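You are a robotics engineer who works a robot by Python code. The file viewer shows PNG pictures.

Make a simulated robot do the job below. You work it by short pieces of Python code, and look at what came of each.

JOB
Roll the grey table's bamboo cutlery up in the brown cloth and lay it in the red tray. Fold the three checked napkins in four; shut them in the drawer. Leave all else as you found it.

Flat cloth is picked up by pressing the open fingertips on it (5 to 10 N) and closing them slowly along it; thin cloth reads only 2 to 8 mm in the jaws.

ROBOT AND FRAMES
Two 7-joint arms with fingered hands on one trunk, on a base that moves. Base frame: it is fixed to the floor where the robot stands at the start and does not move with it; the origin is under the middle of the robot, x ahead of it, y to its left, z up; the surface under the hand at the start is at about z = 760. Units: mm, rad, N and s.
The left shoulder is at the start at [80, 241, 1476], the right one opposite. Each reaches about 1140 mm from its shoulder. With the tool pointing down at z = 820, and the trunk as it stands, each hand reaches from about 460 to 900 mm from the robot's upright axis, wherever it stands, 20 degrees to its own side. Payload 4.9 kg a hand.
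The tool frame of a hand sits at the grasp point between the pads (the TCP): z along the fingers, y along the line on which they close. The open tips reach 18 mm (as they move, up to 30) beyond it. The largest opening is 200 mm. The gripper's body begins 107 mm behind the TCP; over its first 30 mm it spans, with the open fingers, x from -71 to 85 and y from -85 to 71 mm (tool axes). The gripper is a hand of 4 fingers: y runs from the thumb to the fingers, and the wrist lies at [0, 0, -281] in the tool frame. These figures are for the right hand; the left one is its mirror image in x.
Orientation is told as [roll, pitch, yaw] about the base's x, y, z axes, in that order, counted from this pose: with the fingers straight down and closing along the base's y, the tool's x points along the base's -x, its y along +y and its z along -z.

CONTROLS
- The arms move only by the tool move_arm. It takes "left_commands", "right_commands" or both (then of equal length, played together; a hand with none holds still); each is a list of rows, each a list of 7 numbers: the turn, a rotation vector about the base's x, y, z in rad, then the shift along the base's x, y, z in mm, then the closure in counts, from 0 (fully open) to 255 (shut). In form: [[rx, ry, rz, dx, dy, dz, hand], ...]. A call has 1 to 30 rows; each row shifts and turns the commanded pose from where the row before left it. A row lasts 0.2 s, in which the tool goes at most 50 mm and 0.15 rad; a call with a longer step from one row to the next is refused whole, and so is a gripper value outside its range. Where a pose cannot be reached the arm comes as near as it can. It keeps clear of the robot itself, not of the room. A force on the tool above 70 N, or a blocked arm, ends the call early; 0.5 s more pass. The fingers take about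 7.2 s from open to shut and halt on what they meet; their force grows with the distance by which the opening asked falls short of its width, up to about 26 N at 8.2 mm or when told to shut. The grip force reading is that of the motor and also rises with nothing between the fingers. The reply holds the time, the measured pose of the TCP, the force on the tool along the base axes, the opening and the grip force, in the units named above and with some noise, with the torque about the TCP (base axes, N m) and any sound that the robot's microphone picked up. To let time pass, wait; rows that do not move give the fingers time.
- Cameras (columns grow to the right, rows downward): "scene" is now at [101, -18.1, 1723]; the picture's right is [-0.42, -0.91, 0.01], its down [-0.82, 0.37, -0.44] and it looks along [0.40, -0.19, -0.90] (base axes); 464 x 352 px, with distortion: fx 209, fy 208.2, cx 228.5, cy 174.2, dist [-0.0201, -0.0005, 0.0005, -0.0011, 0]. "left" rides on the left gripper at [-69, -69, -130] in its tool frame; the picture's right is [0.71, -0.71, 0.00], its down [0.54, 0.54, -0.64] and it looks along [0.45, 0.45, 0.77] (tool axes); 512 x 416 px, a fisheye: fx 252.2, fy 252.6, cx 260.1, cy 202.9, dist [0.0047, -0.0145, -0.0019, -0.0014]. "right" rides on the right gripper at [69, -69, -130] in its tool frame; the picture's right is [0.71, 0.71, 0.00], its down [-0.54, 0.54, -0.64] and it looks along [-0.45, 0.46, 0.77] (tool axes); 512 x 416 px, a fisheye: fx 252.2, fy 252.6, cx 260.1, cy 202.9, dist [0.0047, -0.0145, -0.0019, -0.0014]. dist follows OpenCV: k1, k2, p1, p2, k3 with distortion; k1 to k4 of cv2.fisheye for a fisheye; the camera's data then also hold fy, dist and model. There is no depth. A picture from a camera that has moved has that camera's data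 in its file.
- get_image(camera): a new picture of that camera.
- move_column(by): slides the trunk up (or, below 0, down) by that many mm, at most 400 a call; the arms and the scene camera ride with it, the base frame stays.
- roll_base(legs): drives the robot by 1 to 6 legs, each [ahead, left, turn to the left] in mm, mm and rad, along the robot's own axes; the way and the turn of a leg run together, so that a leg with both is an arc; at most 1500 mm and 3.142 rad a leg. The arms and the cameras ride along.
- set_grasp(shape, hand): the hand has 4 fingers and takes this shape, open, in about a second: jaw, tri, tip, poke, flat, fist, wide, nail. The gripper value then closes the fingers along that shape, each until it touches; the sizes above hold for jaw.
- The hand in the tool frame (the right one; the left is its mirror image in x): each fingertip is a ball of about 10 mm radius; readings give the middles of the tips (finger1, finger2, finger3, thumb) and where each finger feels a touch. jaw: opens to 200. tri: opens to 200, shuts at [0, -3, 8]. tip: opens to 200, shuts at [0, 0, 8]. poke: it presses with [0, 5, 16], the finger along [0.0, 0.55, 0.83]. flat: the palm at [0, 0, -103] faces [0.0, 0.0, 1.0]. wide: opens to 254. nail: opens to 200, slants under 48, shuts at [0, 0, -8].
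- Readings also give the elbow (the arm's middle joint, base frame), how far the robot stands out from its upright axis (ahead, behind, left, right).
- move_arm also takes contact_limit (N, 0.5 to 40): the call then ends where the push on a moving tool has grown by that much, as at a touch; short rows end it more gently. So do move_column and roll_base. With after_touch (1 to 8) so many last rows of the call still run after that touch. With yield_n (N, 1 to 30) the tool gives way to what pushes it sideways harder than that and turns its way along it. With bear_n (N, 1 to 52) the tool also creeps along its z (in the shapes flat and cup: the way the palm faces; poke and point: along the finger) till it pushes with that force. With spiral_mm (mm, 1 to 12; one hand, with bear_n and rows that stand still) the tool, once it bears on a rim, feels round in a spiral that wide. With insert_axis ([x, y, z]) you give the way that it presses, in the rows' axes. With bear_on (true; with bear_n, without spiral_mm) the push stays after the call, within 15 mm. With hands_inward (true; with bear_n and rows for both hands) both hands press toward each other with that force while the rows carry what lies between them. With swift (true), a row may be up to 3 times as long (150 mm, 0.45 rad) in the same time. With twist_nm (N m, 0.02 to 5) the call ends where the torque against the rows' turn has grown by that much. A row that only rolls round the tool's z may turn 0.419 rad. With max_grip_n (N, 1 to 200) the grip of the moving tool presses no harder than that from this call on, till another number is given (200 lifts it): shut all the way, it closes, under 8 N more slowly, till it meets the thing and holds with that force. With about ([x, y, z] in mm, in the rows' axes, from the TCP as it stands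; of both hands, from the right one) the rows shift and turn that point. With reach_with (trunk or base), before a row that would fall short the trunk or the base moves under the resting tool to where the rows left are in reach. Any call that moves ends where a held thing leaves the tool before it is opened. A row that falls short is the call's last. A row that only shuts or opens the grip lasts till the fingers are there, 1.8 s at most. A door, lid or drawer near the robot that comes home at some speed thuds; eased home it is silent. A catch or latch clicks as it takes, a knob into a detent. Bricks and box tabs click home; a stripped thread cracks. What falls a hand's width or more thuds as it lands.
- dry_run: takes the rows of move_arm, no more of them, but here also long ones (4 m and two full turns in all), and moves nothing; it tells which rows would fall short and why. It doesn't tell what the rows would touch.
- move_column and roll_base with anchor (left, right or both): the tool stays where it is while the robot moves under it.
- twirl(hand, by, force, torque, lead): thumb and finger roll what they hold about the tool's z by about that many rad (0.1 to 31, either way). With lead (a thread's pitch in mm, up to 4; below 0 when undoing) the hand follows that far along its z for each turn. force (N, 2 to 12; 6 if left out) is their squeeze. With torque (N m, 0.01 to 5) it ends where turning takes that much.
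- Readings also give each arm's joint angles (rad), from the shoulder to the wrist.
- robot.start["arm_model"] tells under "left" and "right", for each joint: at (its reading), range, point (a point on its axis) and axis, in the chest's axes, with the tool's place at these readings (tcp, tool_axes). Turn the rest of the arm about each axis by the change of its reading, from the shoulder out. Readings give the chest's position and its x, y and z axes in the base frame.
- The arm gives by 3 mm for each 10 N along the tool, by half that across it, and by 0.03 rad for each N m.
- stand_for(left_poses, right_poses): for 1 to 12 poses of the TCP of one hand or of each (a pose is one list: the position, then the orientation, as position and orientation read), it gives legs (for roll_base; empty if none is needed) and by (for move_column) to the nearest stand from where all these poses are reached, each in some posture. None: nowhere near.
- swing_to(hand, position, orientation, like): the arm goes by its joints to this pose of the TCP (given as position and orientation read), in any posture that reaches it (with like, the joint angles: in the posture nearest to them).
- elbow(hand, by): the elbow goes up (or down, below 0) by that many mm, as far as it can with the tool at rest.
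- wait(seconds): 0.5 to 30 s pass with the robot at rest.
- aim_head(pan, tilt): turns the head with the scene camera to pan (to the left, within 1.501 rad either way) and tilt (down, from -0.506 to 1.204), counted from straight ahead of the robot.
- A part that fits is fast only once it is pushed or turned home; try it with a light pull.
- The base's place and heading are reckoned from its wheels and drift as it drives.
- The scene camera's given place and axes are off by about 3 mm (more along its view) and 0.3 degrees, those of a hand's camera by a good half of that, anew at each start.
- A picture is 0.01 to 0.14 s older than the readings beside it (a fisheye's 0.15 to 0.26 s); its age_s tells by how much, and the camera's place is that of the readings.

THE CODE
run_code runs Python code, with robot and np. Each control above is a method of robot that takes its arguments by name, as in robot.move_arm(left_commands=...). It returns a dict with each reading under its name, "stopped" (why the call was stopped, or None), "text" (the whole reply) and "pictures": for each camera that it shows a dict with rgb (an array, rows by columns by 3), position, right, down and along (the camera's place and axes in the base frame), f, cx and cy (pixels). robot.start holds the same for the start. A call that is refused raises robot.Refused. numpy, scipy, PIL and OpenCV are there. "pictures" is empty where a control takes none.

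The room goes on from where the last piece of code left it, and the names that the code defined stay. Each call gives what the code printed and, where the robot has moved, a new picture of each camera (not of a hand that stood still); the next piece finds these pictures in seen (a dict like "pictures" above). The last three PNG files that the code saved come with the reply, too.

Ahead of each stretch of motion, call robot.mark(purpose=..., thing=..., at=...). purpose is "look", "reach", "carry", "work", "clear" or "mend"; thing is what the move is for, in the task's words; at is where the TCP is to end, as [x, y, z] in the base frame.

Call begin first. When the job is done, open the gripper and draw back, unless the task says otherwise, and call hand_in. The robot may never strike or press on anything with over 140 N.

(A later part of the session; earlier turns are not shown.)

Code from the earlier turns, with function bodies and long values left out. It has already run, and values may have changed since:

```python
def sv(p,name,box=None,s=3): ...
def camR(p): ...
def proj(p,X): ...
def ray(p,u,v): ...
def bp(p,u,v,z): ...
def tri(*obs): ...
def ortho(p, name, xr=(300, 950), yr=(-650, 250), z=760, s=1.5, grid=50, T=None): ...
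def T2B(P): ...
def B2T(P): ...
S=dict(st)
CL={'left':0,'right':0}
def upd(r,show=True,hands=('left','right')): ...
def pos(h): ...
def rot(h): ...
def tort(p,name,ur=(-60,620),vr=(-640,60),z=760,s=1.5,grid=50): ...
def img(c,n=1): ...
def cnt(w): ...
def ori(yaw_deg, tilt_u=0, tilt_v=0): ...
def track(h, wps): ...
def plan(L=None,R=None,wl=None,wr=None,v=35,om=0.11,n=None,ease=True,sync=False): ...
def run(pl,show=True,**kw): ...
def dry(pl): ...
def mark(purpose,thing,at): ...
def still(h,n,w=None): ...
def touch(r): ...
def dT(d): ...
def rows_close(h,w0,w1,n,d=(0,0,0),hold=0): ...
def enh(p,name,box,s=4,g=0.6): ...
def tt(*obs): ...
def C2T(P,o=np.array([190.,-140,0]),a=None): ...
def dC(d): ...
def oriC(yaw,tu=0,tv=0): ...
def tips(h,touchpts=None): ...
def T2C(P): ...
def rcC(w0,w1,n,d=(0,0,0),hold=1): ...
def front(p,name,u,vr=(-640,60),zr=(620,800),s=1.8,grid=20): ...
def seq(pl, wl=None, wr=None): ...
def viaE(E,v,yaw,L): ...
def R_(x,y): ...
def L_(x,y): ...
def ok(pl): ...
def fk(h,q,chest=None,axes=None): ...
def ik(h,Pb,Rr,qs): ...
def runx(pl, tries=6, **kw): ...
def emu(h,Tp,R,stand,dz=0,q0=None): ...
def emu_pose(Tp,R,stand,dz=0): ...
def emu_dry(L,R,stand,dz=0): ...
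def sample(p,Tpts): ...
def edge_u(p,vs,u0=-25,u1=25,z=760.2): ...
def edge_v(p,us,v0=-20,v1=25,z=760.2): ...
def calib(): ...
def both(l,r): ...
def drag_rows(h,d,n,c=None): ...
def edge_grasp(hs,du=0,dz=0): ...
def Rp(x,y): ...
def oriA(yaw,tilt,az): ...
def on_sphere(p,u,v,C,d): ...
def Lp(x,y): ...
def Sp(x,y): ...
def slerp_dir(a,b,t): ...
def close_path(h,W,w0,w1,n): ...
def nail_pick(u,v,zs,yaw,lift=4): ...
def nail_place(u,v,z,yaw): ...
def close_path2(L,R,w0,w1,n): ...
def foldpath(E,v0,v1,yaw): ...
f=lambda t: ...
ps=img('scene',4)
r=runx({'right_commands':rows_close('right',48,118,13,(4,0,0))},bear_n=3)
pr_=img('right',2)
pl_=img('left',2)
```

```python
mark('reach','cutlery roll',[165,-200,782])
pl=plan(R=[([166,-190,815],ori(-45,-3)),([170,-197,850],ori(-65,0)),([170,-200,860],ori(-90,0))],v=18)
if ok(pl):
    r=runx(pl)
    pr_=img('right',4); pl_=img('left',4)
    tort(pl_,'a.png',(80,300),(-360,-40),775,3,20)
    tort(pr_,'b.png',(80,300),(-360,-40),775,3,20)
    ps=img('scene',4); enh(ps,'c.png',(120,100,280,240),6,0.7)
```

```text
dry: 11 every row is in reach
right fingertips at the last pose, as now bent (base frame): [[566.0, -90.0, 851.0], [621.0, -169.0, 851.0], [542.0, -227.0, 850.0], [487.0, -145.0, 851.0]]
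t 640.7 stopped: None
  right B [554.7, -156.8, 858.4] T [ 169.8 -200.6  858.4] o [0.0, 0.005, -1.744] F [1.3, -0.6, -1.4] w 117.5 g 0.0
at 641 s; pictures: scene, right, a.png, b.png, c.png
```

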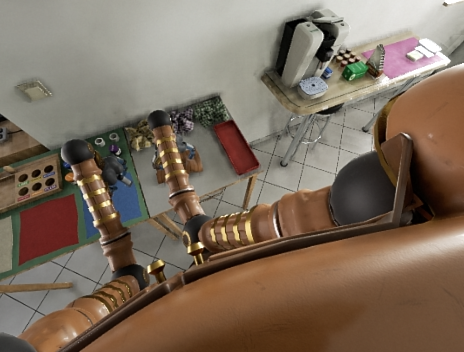

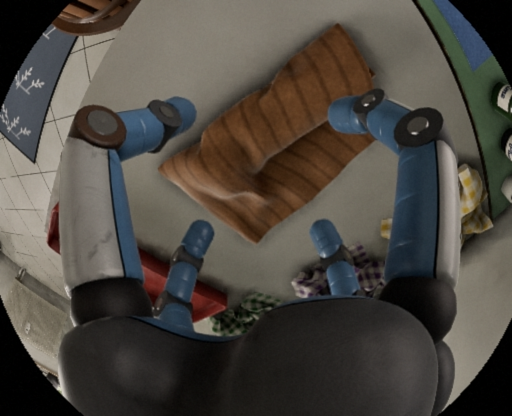

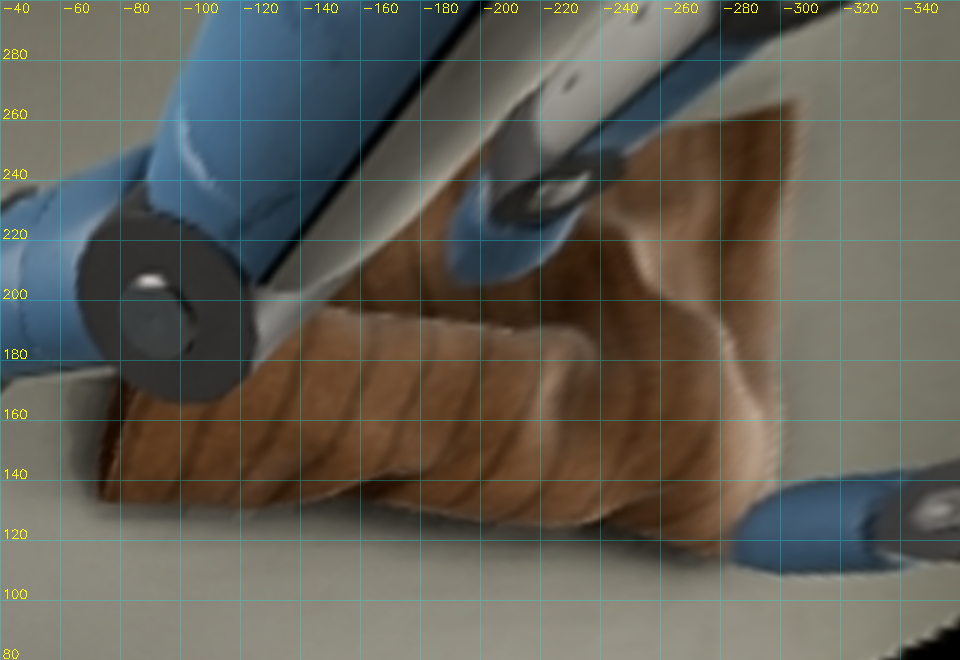

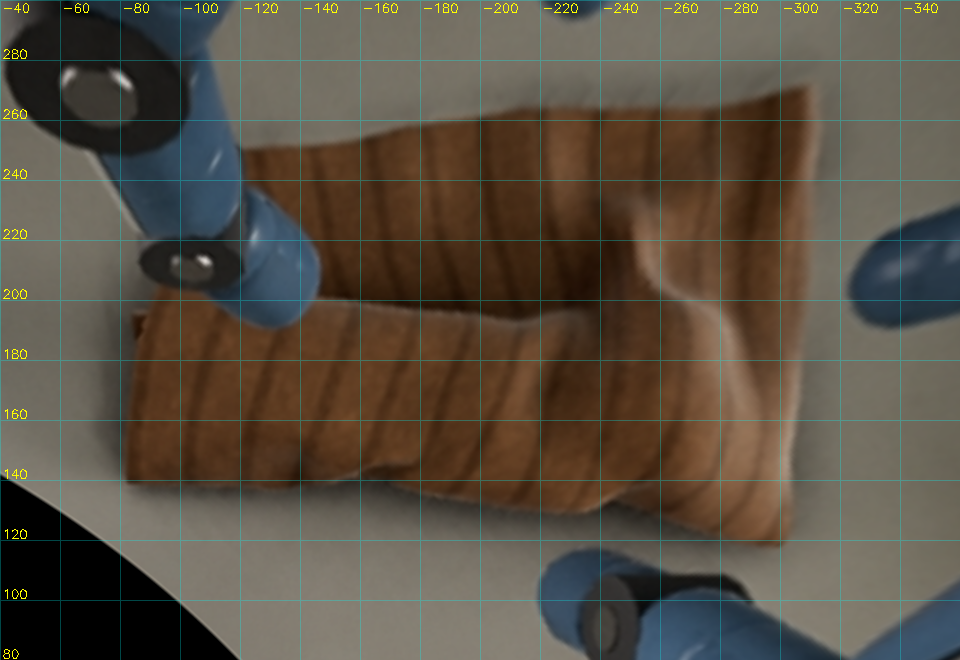

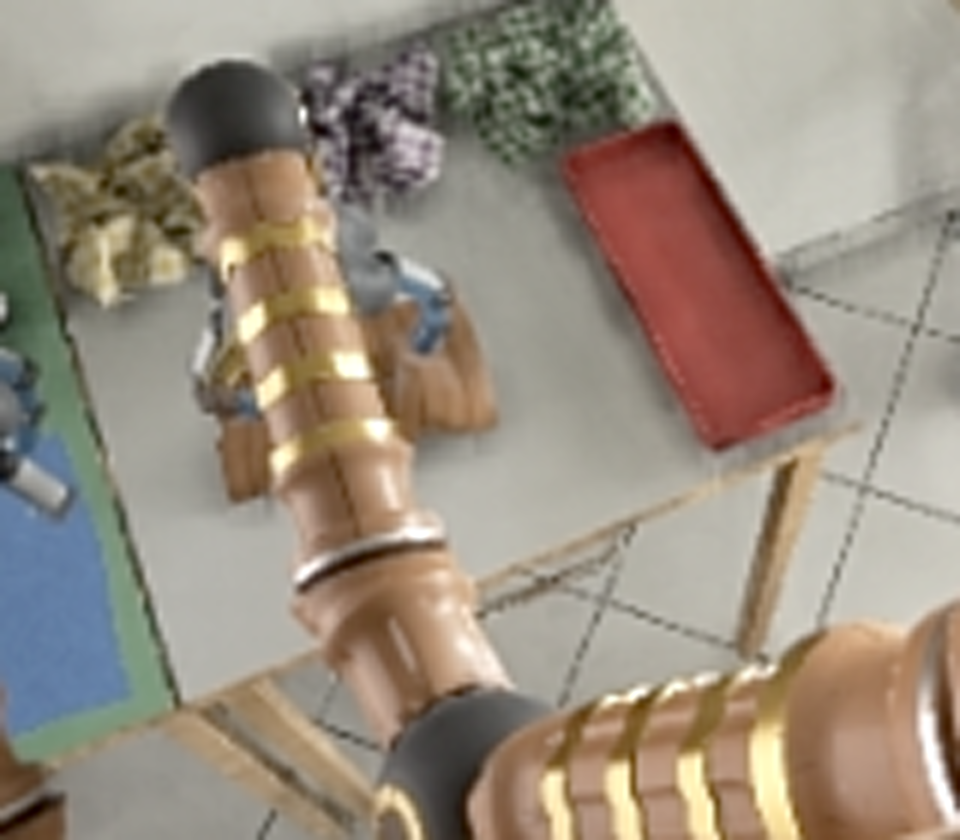

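```python
r=robot.set_grasp(shape='tip',hand='right'); upd(r,True,['right']); CL['right']=0
print(S['right_fingertips'])
pl=plan(R=[([166,-195,835],ori(-93)),([165,-193,815],ori(-93.5,-1))],wr=76,n=18)
if ok(pl):
    r=runx(pl,max_grip_n=12)
    print(S['right_fingertips'])
    pr_=img('right',2); enh(pr_,'a.png',(0,0,512,300),2,0.7)
```

```text
t 641.6 stopped: None
  right B [555.3, -156.6, 858.9] T [ 170.3 -200.3  858.9] o [0.0, 0.003, -1.752] F [0.9, -0.5, -0.7] w 193.1 g 0.0
[[139.2, 0.5, -7.9], [-0.6, 109.3, 7.8], [-140.0, -0.8, -8.5], [-0.4, -108.9, 7.7]]
dry: 18 every row is in reach
right fingertips at the last pose, as now bent (base frame): [[583.0, -10.0, 825.0], [656.0, -174.0, 805.0], [518.0, -289.0, 825.0], [443.0, -123.0, 808.0]]
t 645.5 stopped: None
  right B [551.3, -148.5, 814.5] T [ 165.  -193.   814.5] o [-0.014, -0.003, -1.801] F [0.7, -1.4, -1.1] w 75.6 g 0.0
[[146.0, 0.5, -12.3], [0.0, 46.4, 8.2], [-145.2, 0.0, -13.4], [0.4, -48.4, 8.4]]
at 646 s; pictures: scene, right, a.png
```

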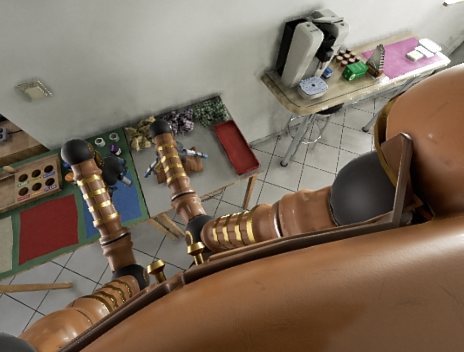

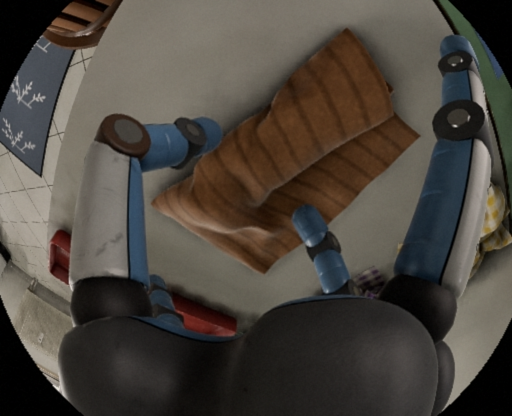

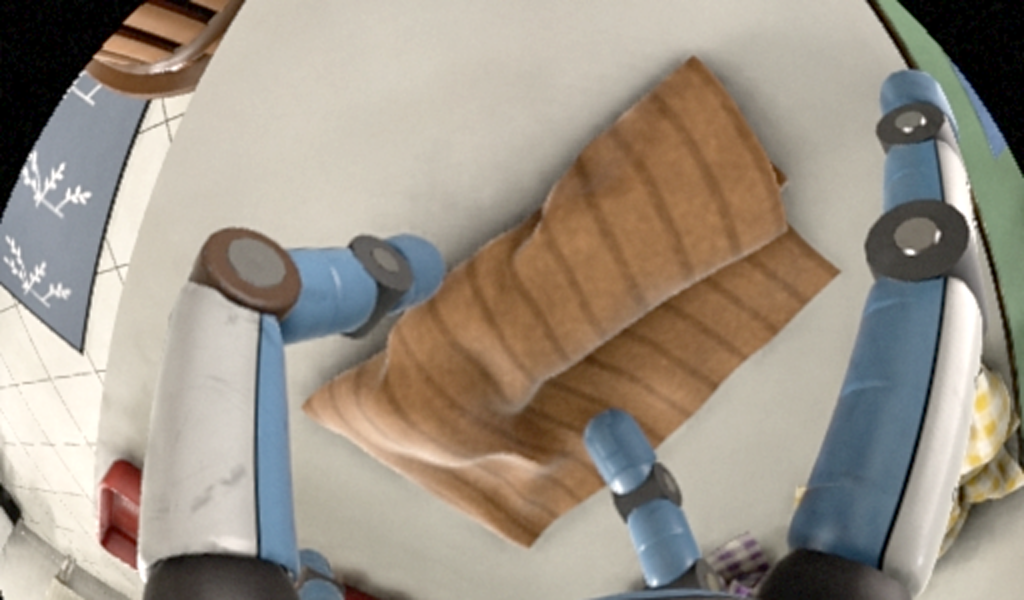

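```python
r=runx(plan(R=[([162.5,-192,795],ori(-93.5,1.5)),([162.5,-192,783],ori(-93.5,2))],v=12))
r=runx(still('right',2),bear_n=3)
r=runx({'right_commands':rows_close('right',76,20,11,(0,0,0))},max_grip_n=12,bear_n=3)
print(S['right_fingertips'],r.get('right_touch'))
pr_=img('right',2); enh(pr_,'a.png',(0,0,512,300),2,0.7)
pl_=img('left',2); enh(pl_,'b.png',(0,50,200,230),5,0.7)
```

```text
t 646.9 stopped: None
  right B [548.6, -147.6, 783.1] T [ 162.2 -192.6  783.1] o [0.03, 0.005, -1.808] F [1.3, 0.1, -0.9] w 75.6 g 0.2
t 647.6 stopped: None
  right B [548.5, -147.2, 780.9] T [ 162.  -192.2  780.9] o [0.03, 0.005, -1.808] F [1.2, 0.2, -0.5] w 75.6 g 0.1
t 652.3 stopped: None
  right B [548.5, -147.0, 775.8] T [ 162.  -192.   775.8] o [0.028, 0.005, -1.808] F [-0.1, 1.0, 4.1] w 33.0 g 11.7
[[115.0, -0.8, 5.9], [0.0, 15.5, 2.8], [-122.9, -0.4, 4.1], [-0.7, -18.9, 3.4]] [None, None, None, [-2.0, -19.5, 14.8]]
at 653 s; pictures: scene, right, a.png, b.png
```

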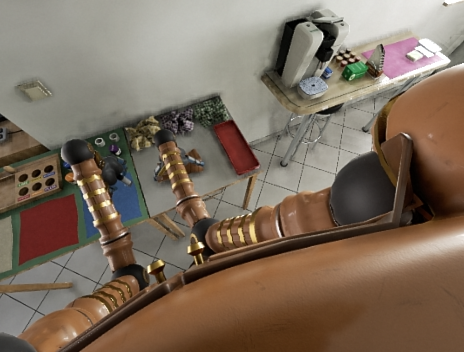

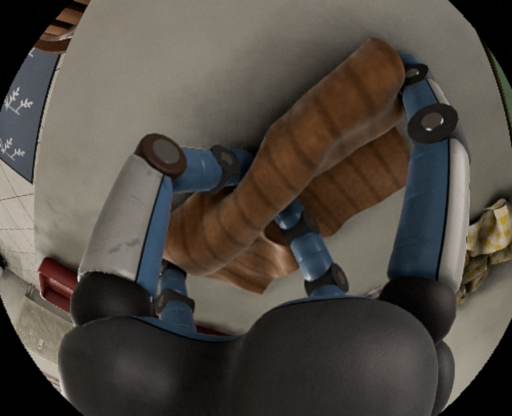

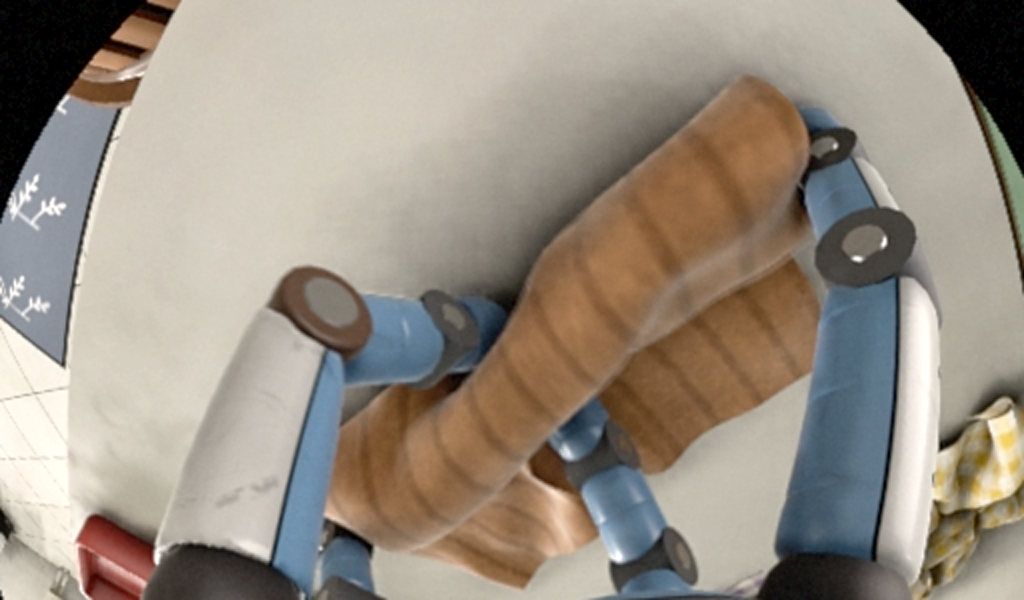

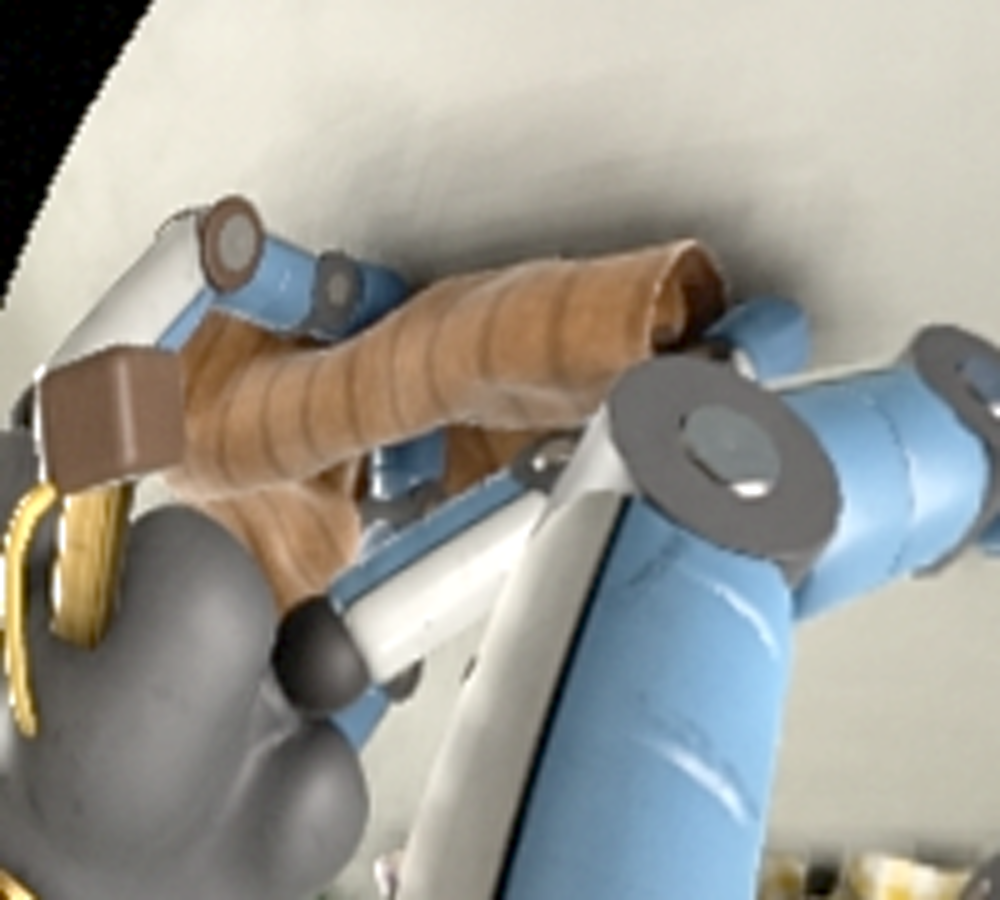

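```python
mark('carry','cutlery roll to the red tray',[188,-515,785])
r=runx({'right_commands':[[0,0,0,0,0,z,CL['right']] for z in (3,5,7,9,9,8,5)]})
print(S['right_fingertips'],r.get('right_touch'))
pr_=img('right',2); enh(pr_,'a.png',(0,0,512,300),2,0.7)
pl_=img('left',2); enh(pl_,'b.png',(0,50,200,230),5,0.7)
ps=img('scene',4); enh(ps,'c.png',(120,100,280,240),6,0.7)
```

```text
t 655.2 stopped: None
  right B [549.4, -147.3, 819.6] T [ 162.9 -192.1  819.6] o [0.031, 0.005, -1.808] F [0.2, -1.0, -0.7] w 21.4 g 8.9
[[115.0, -0.8, 5.9], [-0.1, 10.2, 2.5], [-122.9, -0.4, 4.1], [-0.6, -14.9, 4.9]] None
at 658 s; pictures: scene, right, a.png, b.png, c.png
```

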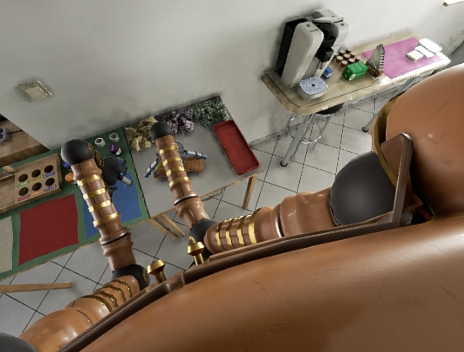

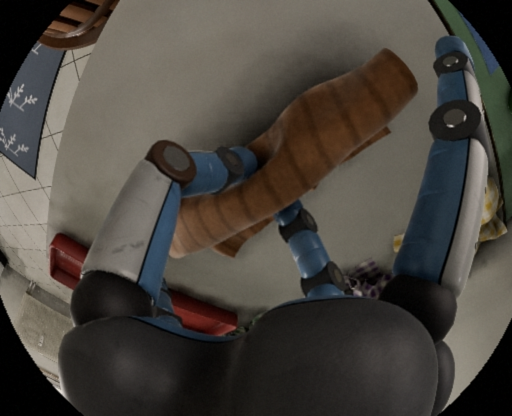

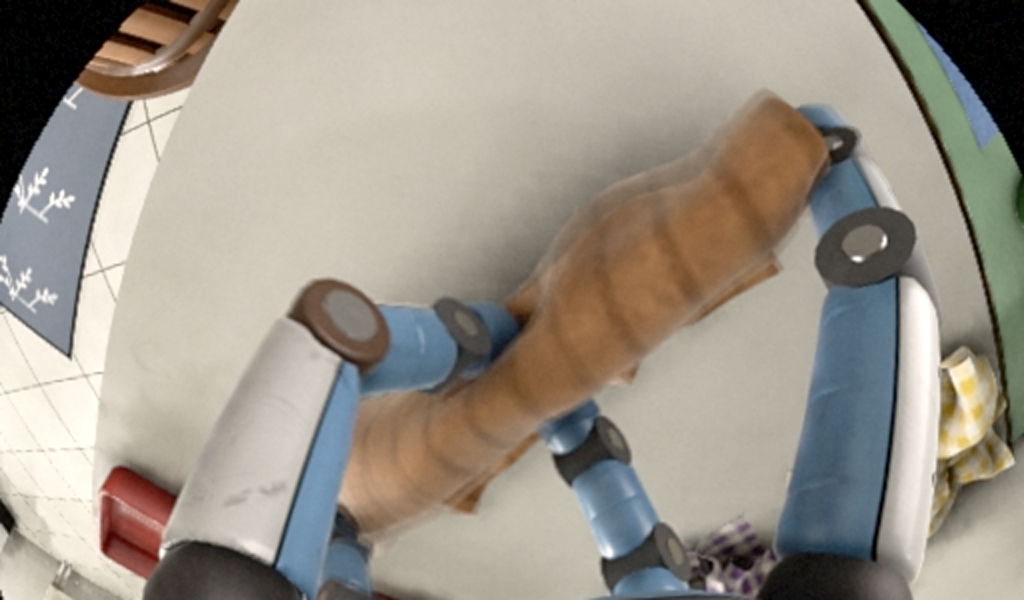

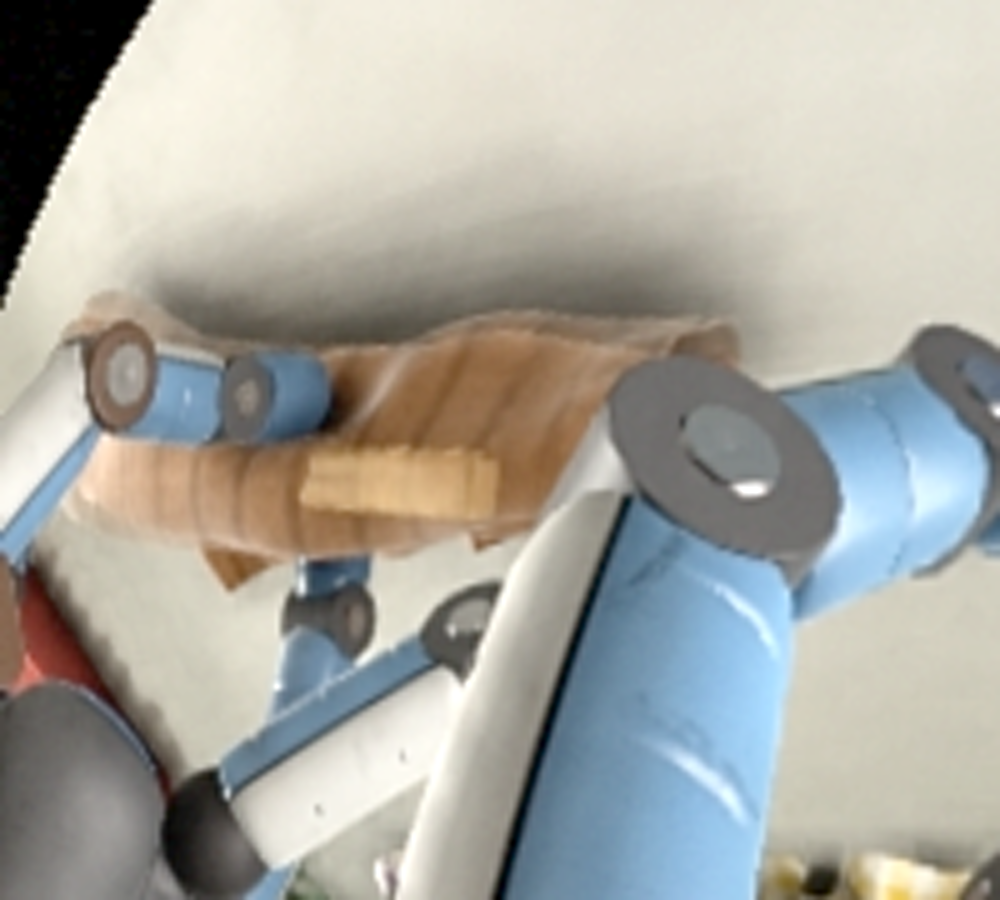

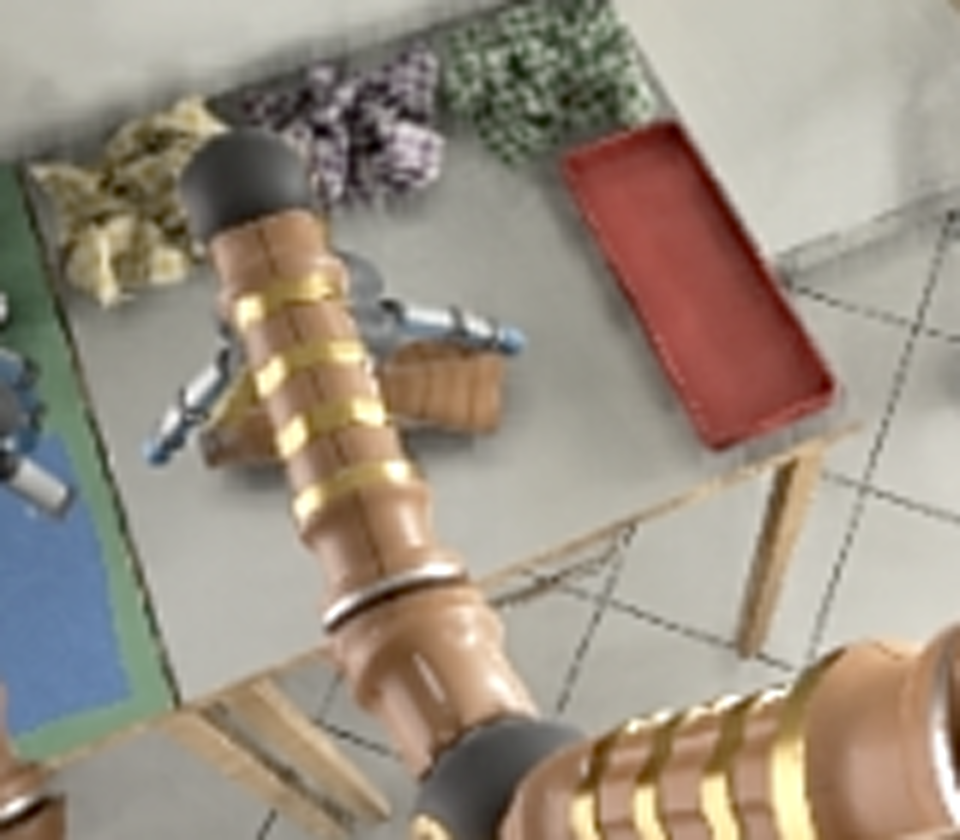

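```python
pr_=img('right',1); enh(pr_,'a.png',(100,0,512,300),2.5,0.7)
pl_=img('left',1); enh(pl_,'b.png',(0,70,170,200),6,0.7)
r=robot.get_image(camera='scene'); print(r.get('text') if isinstance(r,dict) else '')
ps=img('scene',4); enh(ps,'c.png',(130,130,230,210),10,0.7)
```

```text
taken
at 658 s; pictures: a.png, b.png, c.png
```

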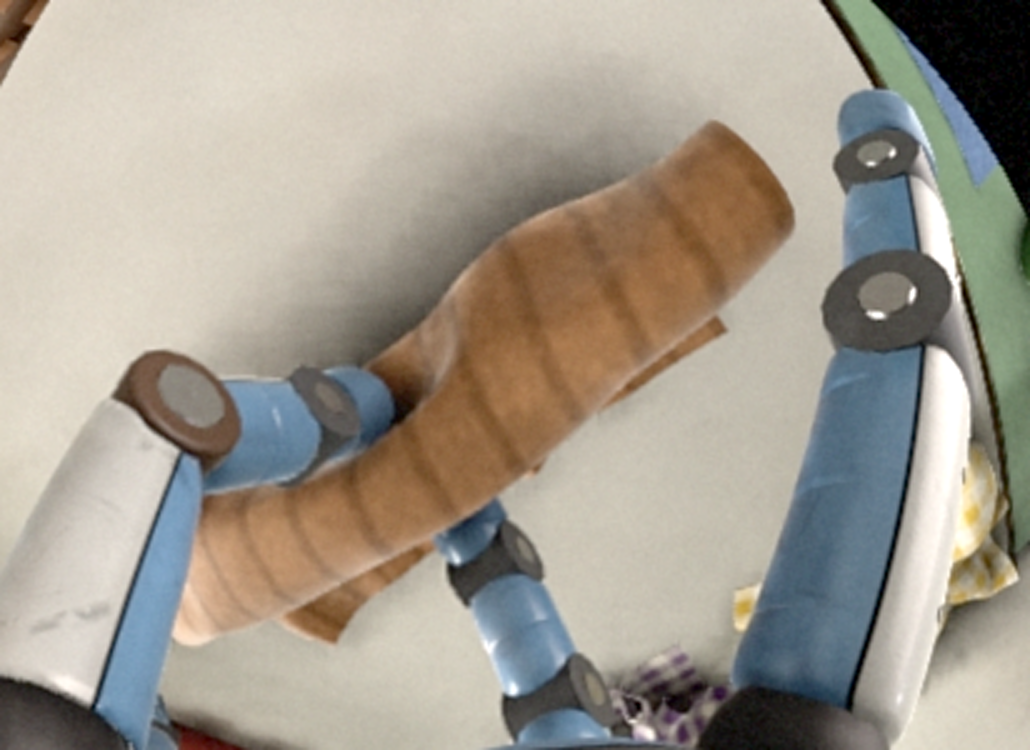

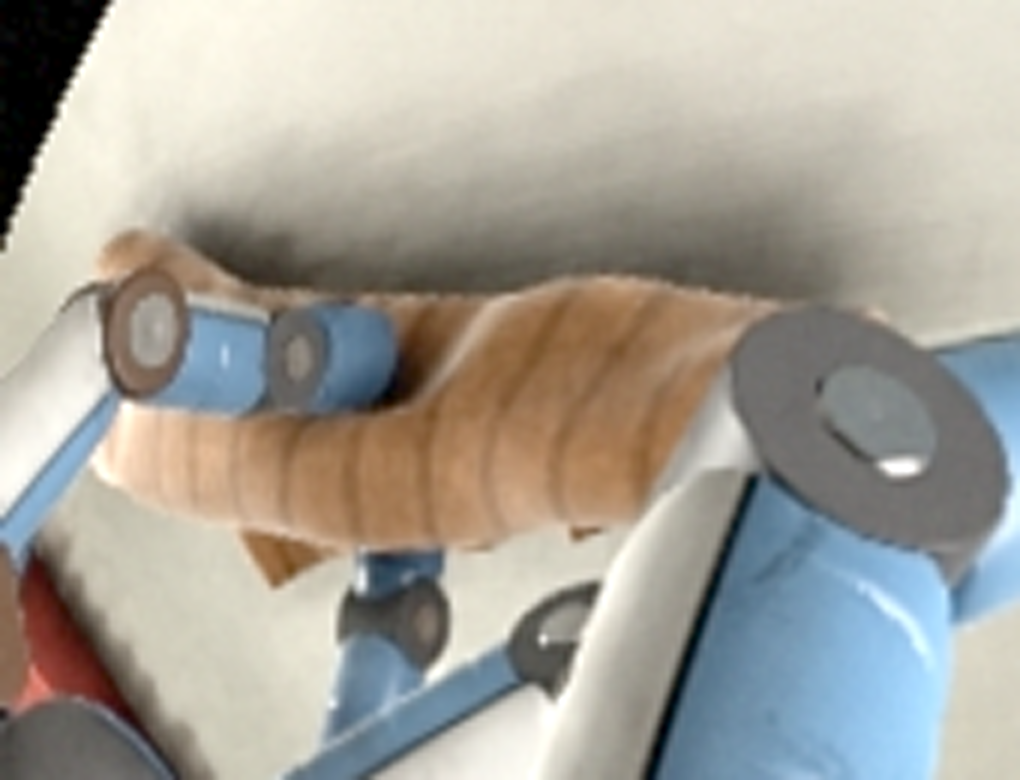

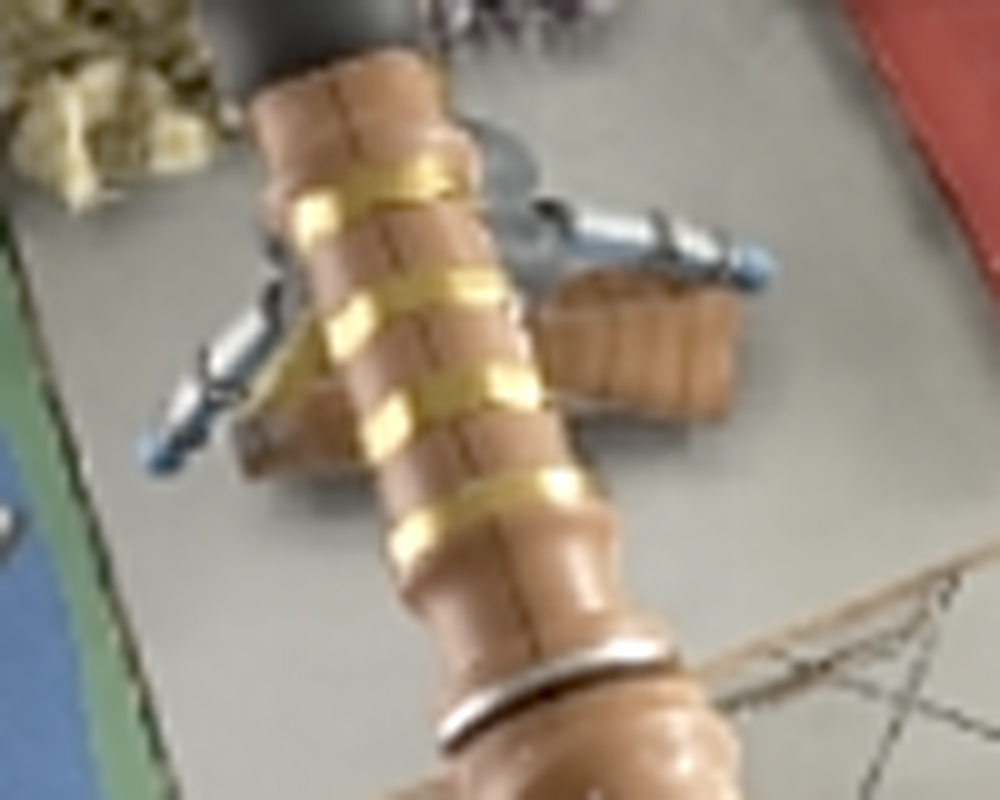

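```python
pl=plan(R=[([164,-200,860],ori(-91,1)),([172,-320,885],ori(-60)),([184,-460,885],ori(-22)),([188,-532,868],ori(-3.5))],wr=14,v=22,om=0.085)
if ok(pl):
    r=runx(pl,max_grip_n=12)
    print(S['right_fingertips'],r.get('right_touch'))
    pr_=img('right',1); enh(pr_,'a.png',(0,0,512,330),2,0.7)
    ps=img('scene',4); enh(ps,'c.png',(140,100,300,220),6,0.7)
```

```text
dry: 22 every row is in reach
right fingertips at the last pose, as now bent (base frame): [[376.0, -453.0, 880.0], [518.0, -471.0, 860.0], [654.0, -519.0, 879.0], [511.0, -504.0, 860.0]]
t 662.5 stopped: None
  right B [514.8, -486.5, 868.0] T [ 187.2 -532.2  868. ] o [0.002, 0.007, -0.232] F [0.5, -0.7, 1.0] w 14.5 g 0.0
[[145.8, -0.5, -12.6], [-0.2, 16.0, 8.1], [-145.3, 0.1, -12.7], [-0.1, -16.2, 7.9]] None
at 663 s; pictures: scene, right, a.png, c.png
```

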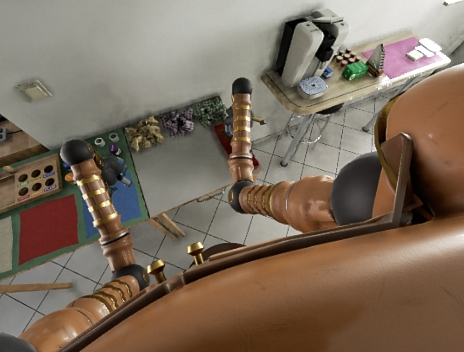

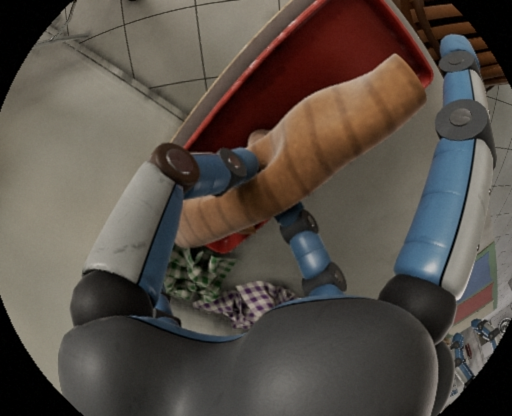

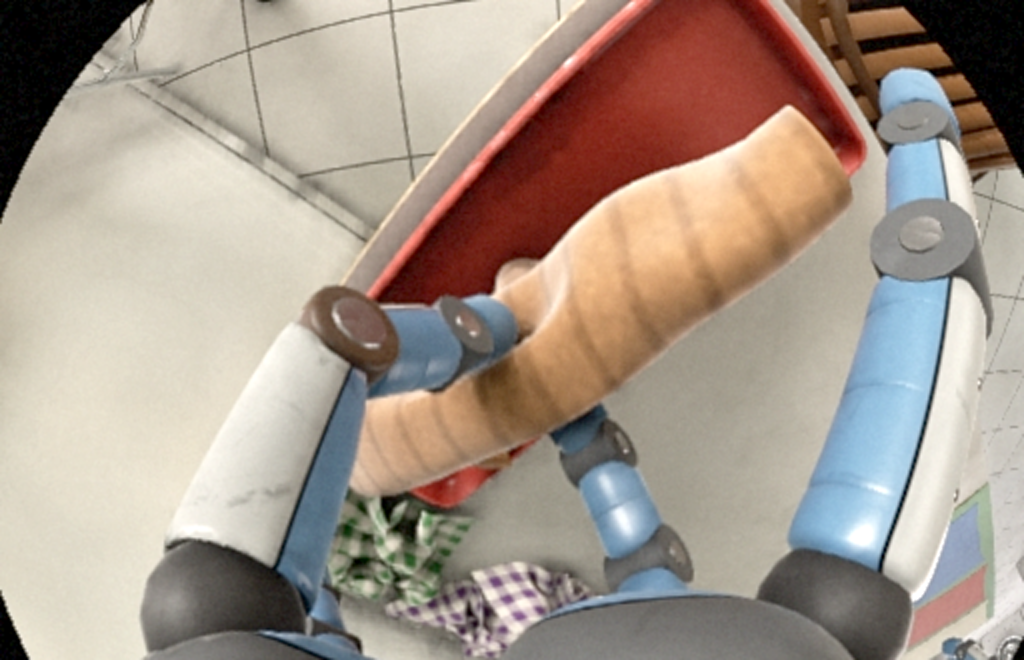

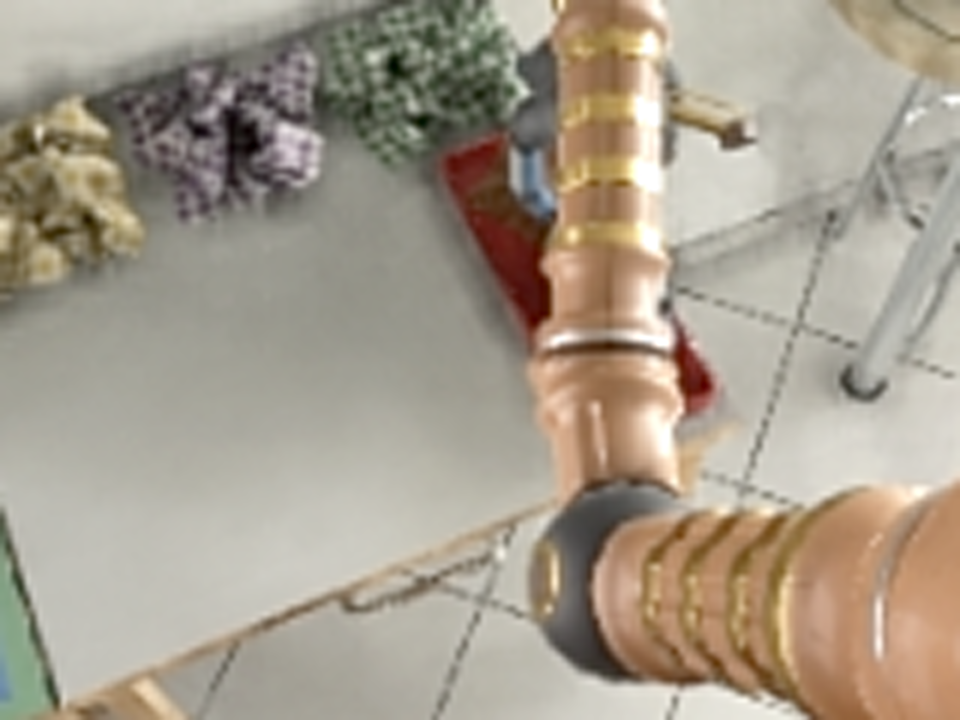

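```python
pl_=img('left',4); 
print(proj(pl_,T2B([188,-532,860])))
enh(pl_,'a.png',(0,100,110,260),7,0.7)
pr_=img('right',3); enh(pr_,'b.png',(150,100,350,280),5,0.7)
ps=img('scene',6); enh(ps,'c.png',(200,105,280,185),12,0.6)
```

```text
[-32.50188305 193.18067308]
at 663 s; pictures: a.png, b.png, c.png
```

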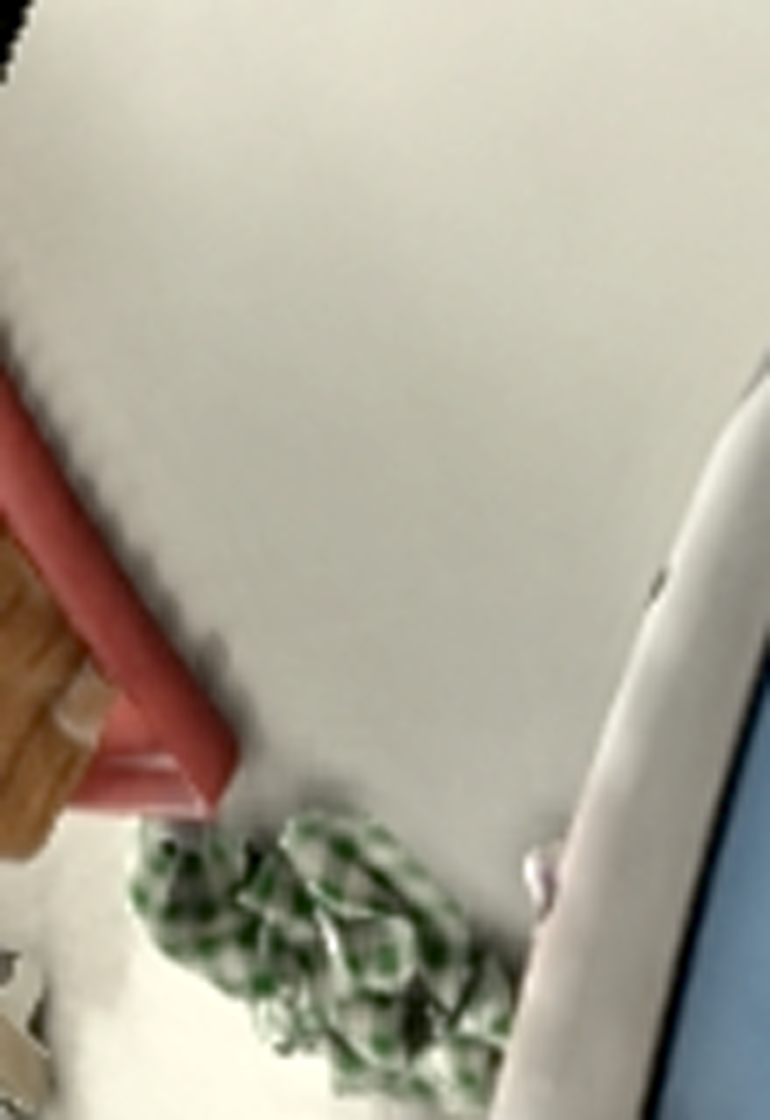

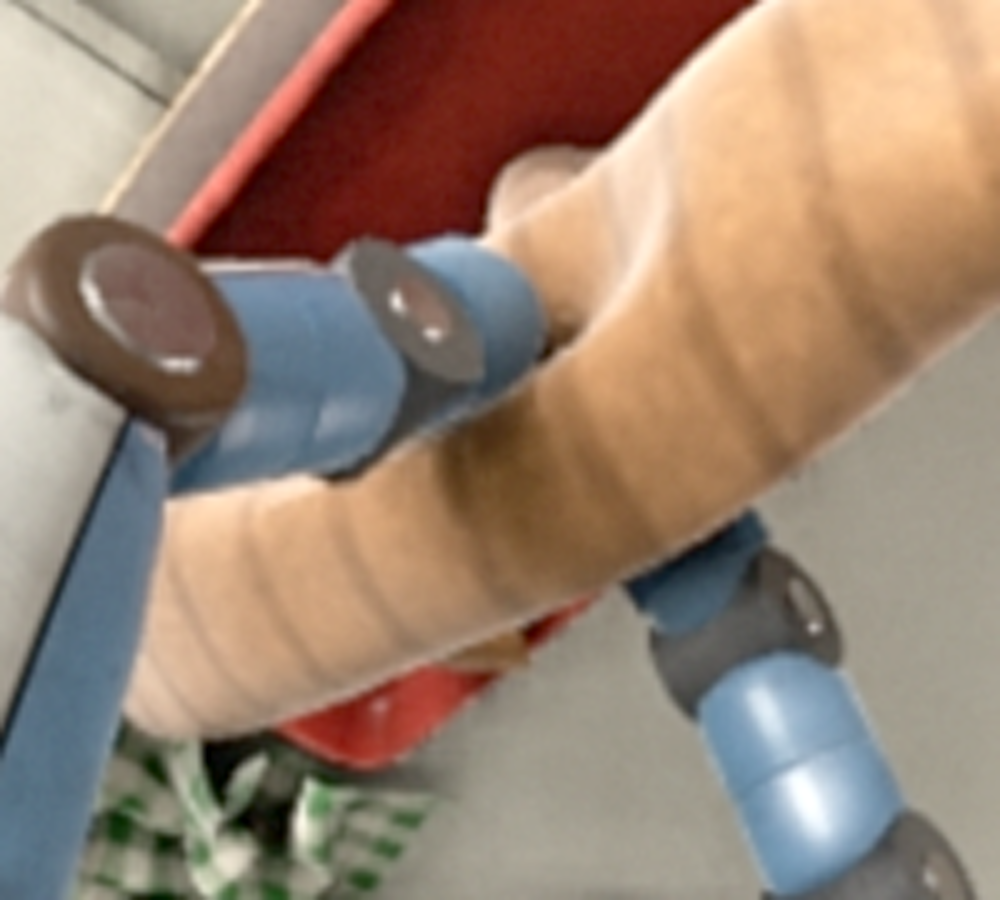

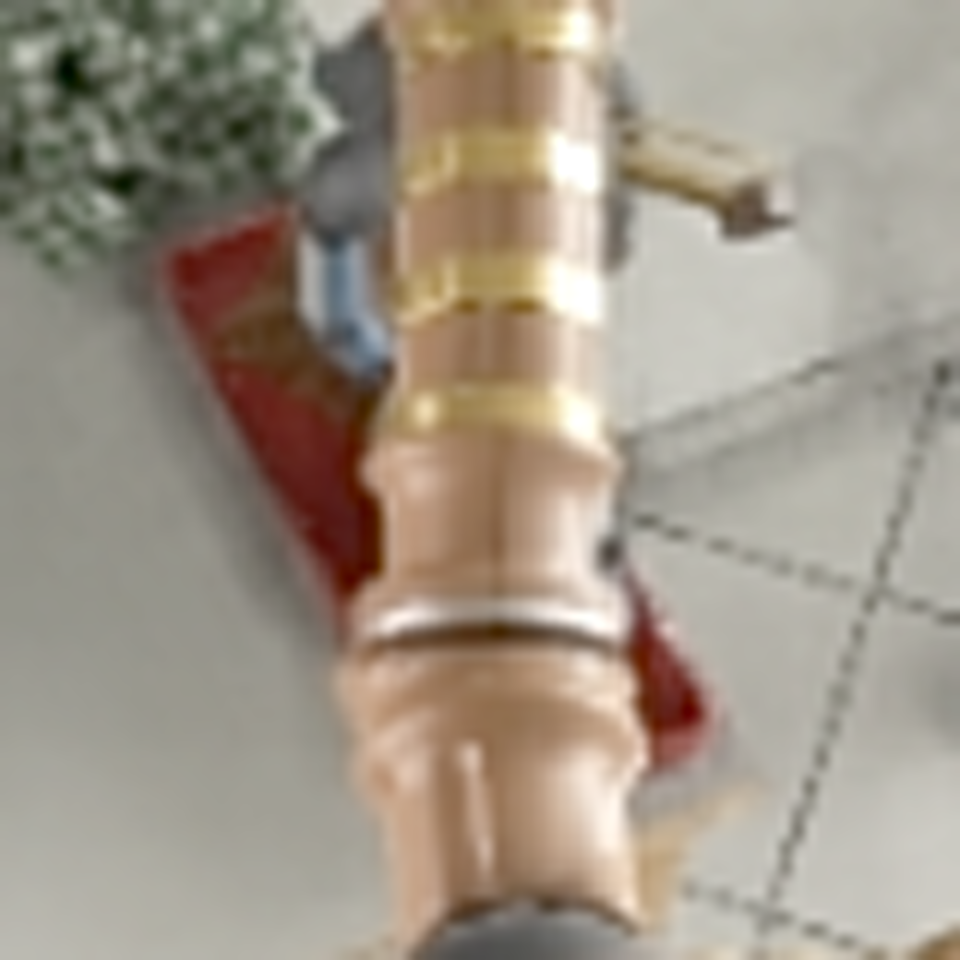

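```python
print(tt((pr_,150+528/5,100+655/5),(ps,200+215/12,105+335/12)))
print(tt((pr_,150+528/5,100+655/5),(pl_,112/7,100+690/7)))
print(tt((ps,200+215/12,105+335/12),(pl_,112/7,100+690/7)))
print(tt((ps,200+215/12,105+335/12),(pl_,100/7,100+742/7)))
tort(pr_,'a.png',(0,380),(-620,-420),786,2.5,20)
for z in (800,830,860,890):
    print(z,B2T(bp(pr_,395,54,z)).round(),B2T(bp(pr_,426,95,z)).round(),B2T(bp(pr_,185,247,z)).round(),B2T(bp(pr_,258,130,z)).round())
```

```text
(array([ 282.6, -459.8,  796.6]), array([6., 6.]))
(array([ 281. , -456.7,  789.7]), array([0.3, 0.3]))
(array([ 289.1, -463.3,  789.1]), array([5.1, 5.1]))
(array([ 287.6, -459.6,  802.7]), array([1.7, 1.7]))
800 [  49. -509.  800.] [  45. -459.  800.] [ 354. -510.  800.] [ 179. -542.  800.]
830 [  59. -523.  830.] [  55. -480.  830.] [ 318. -524.  830.] [ 170. -550.  830.]
860 [  69. -536.  860.] [  66. -501.  860.] [ 281. -537.  860.] [ 160. -559.  860.]
890 [  79. -549.  890.] [  77. -522.  890.] [ 245. -550.  890.] [ 150. -567.  890.]
at 663 s; pictures: a.png
```

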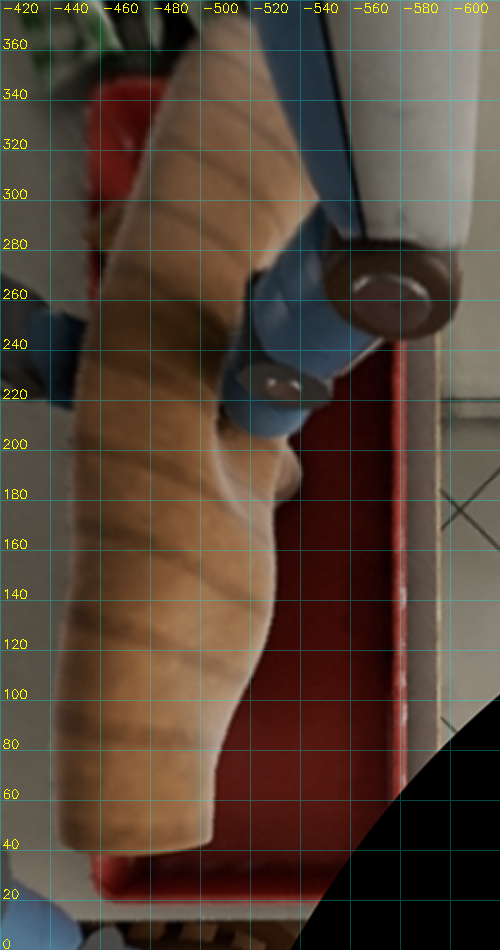

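```python
r=runx({'right_commands':[[0,0,0,0,0,0,255]]},max_grip_n=10)
print(S['right_fingertips'],r.get('right_touch'))
pl=plan(R=[([188,-540,895],ori(-3.5,0,-4)),([188,-548,912],ori(-3.5,0,-8))],v=12)
r=runx(pl)
print(S['right_fingertips'],r.get('right_touch'))
robot.wait(seconds=0.5)
pr_=img('right',1); enh(pr_,'a.png',(0,0,512,330),2,0.7)
pl_=img('left',2); enh(pl_,'b.png',(0,100,110,260),7,0.7)
ps=img('scene',4); enh(ps,'c.png',(190,95,280,185),11,0.6)
```

```text
t 664.7 stopped: None
  right B [514.7, -486.5, 868.2] T [ 187.1 -532.2  868.2] o [0.0, 0.005, -0.234] F [0.4, -0.6, 1.4] w 0.0 g 10.4
[[131.3, 0.2, -2.0], [-0.2, 10.7, 10.3], [-130.5, 0.8, -2.3], [0.2, -9.0, 10.7]] [None, None, None, [-1.0, -5.5, -1.8]]
t 666.8 stopped: None
  right B [513.4, -502.0, 912.4] T [ 188.5 -547.7  912.4] o [-0.136, -0.01, -0.232] F [1.7, -1.1, -2.9] w 0.0 g 9.8
[[116.6, -0.3, 6.1], [-0.2, 10.7, 10.3], [-116.1, 0.2, 6.5], [0.5, -7.4, 10.7]] [None, None, None, [-1.3, -3.6, -2.1]]
at 668 s; pictures: scene, right, a.png, b.png, c.png
```

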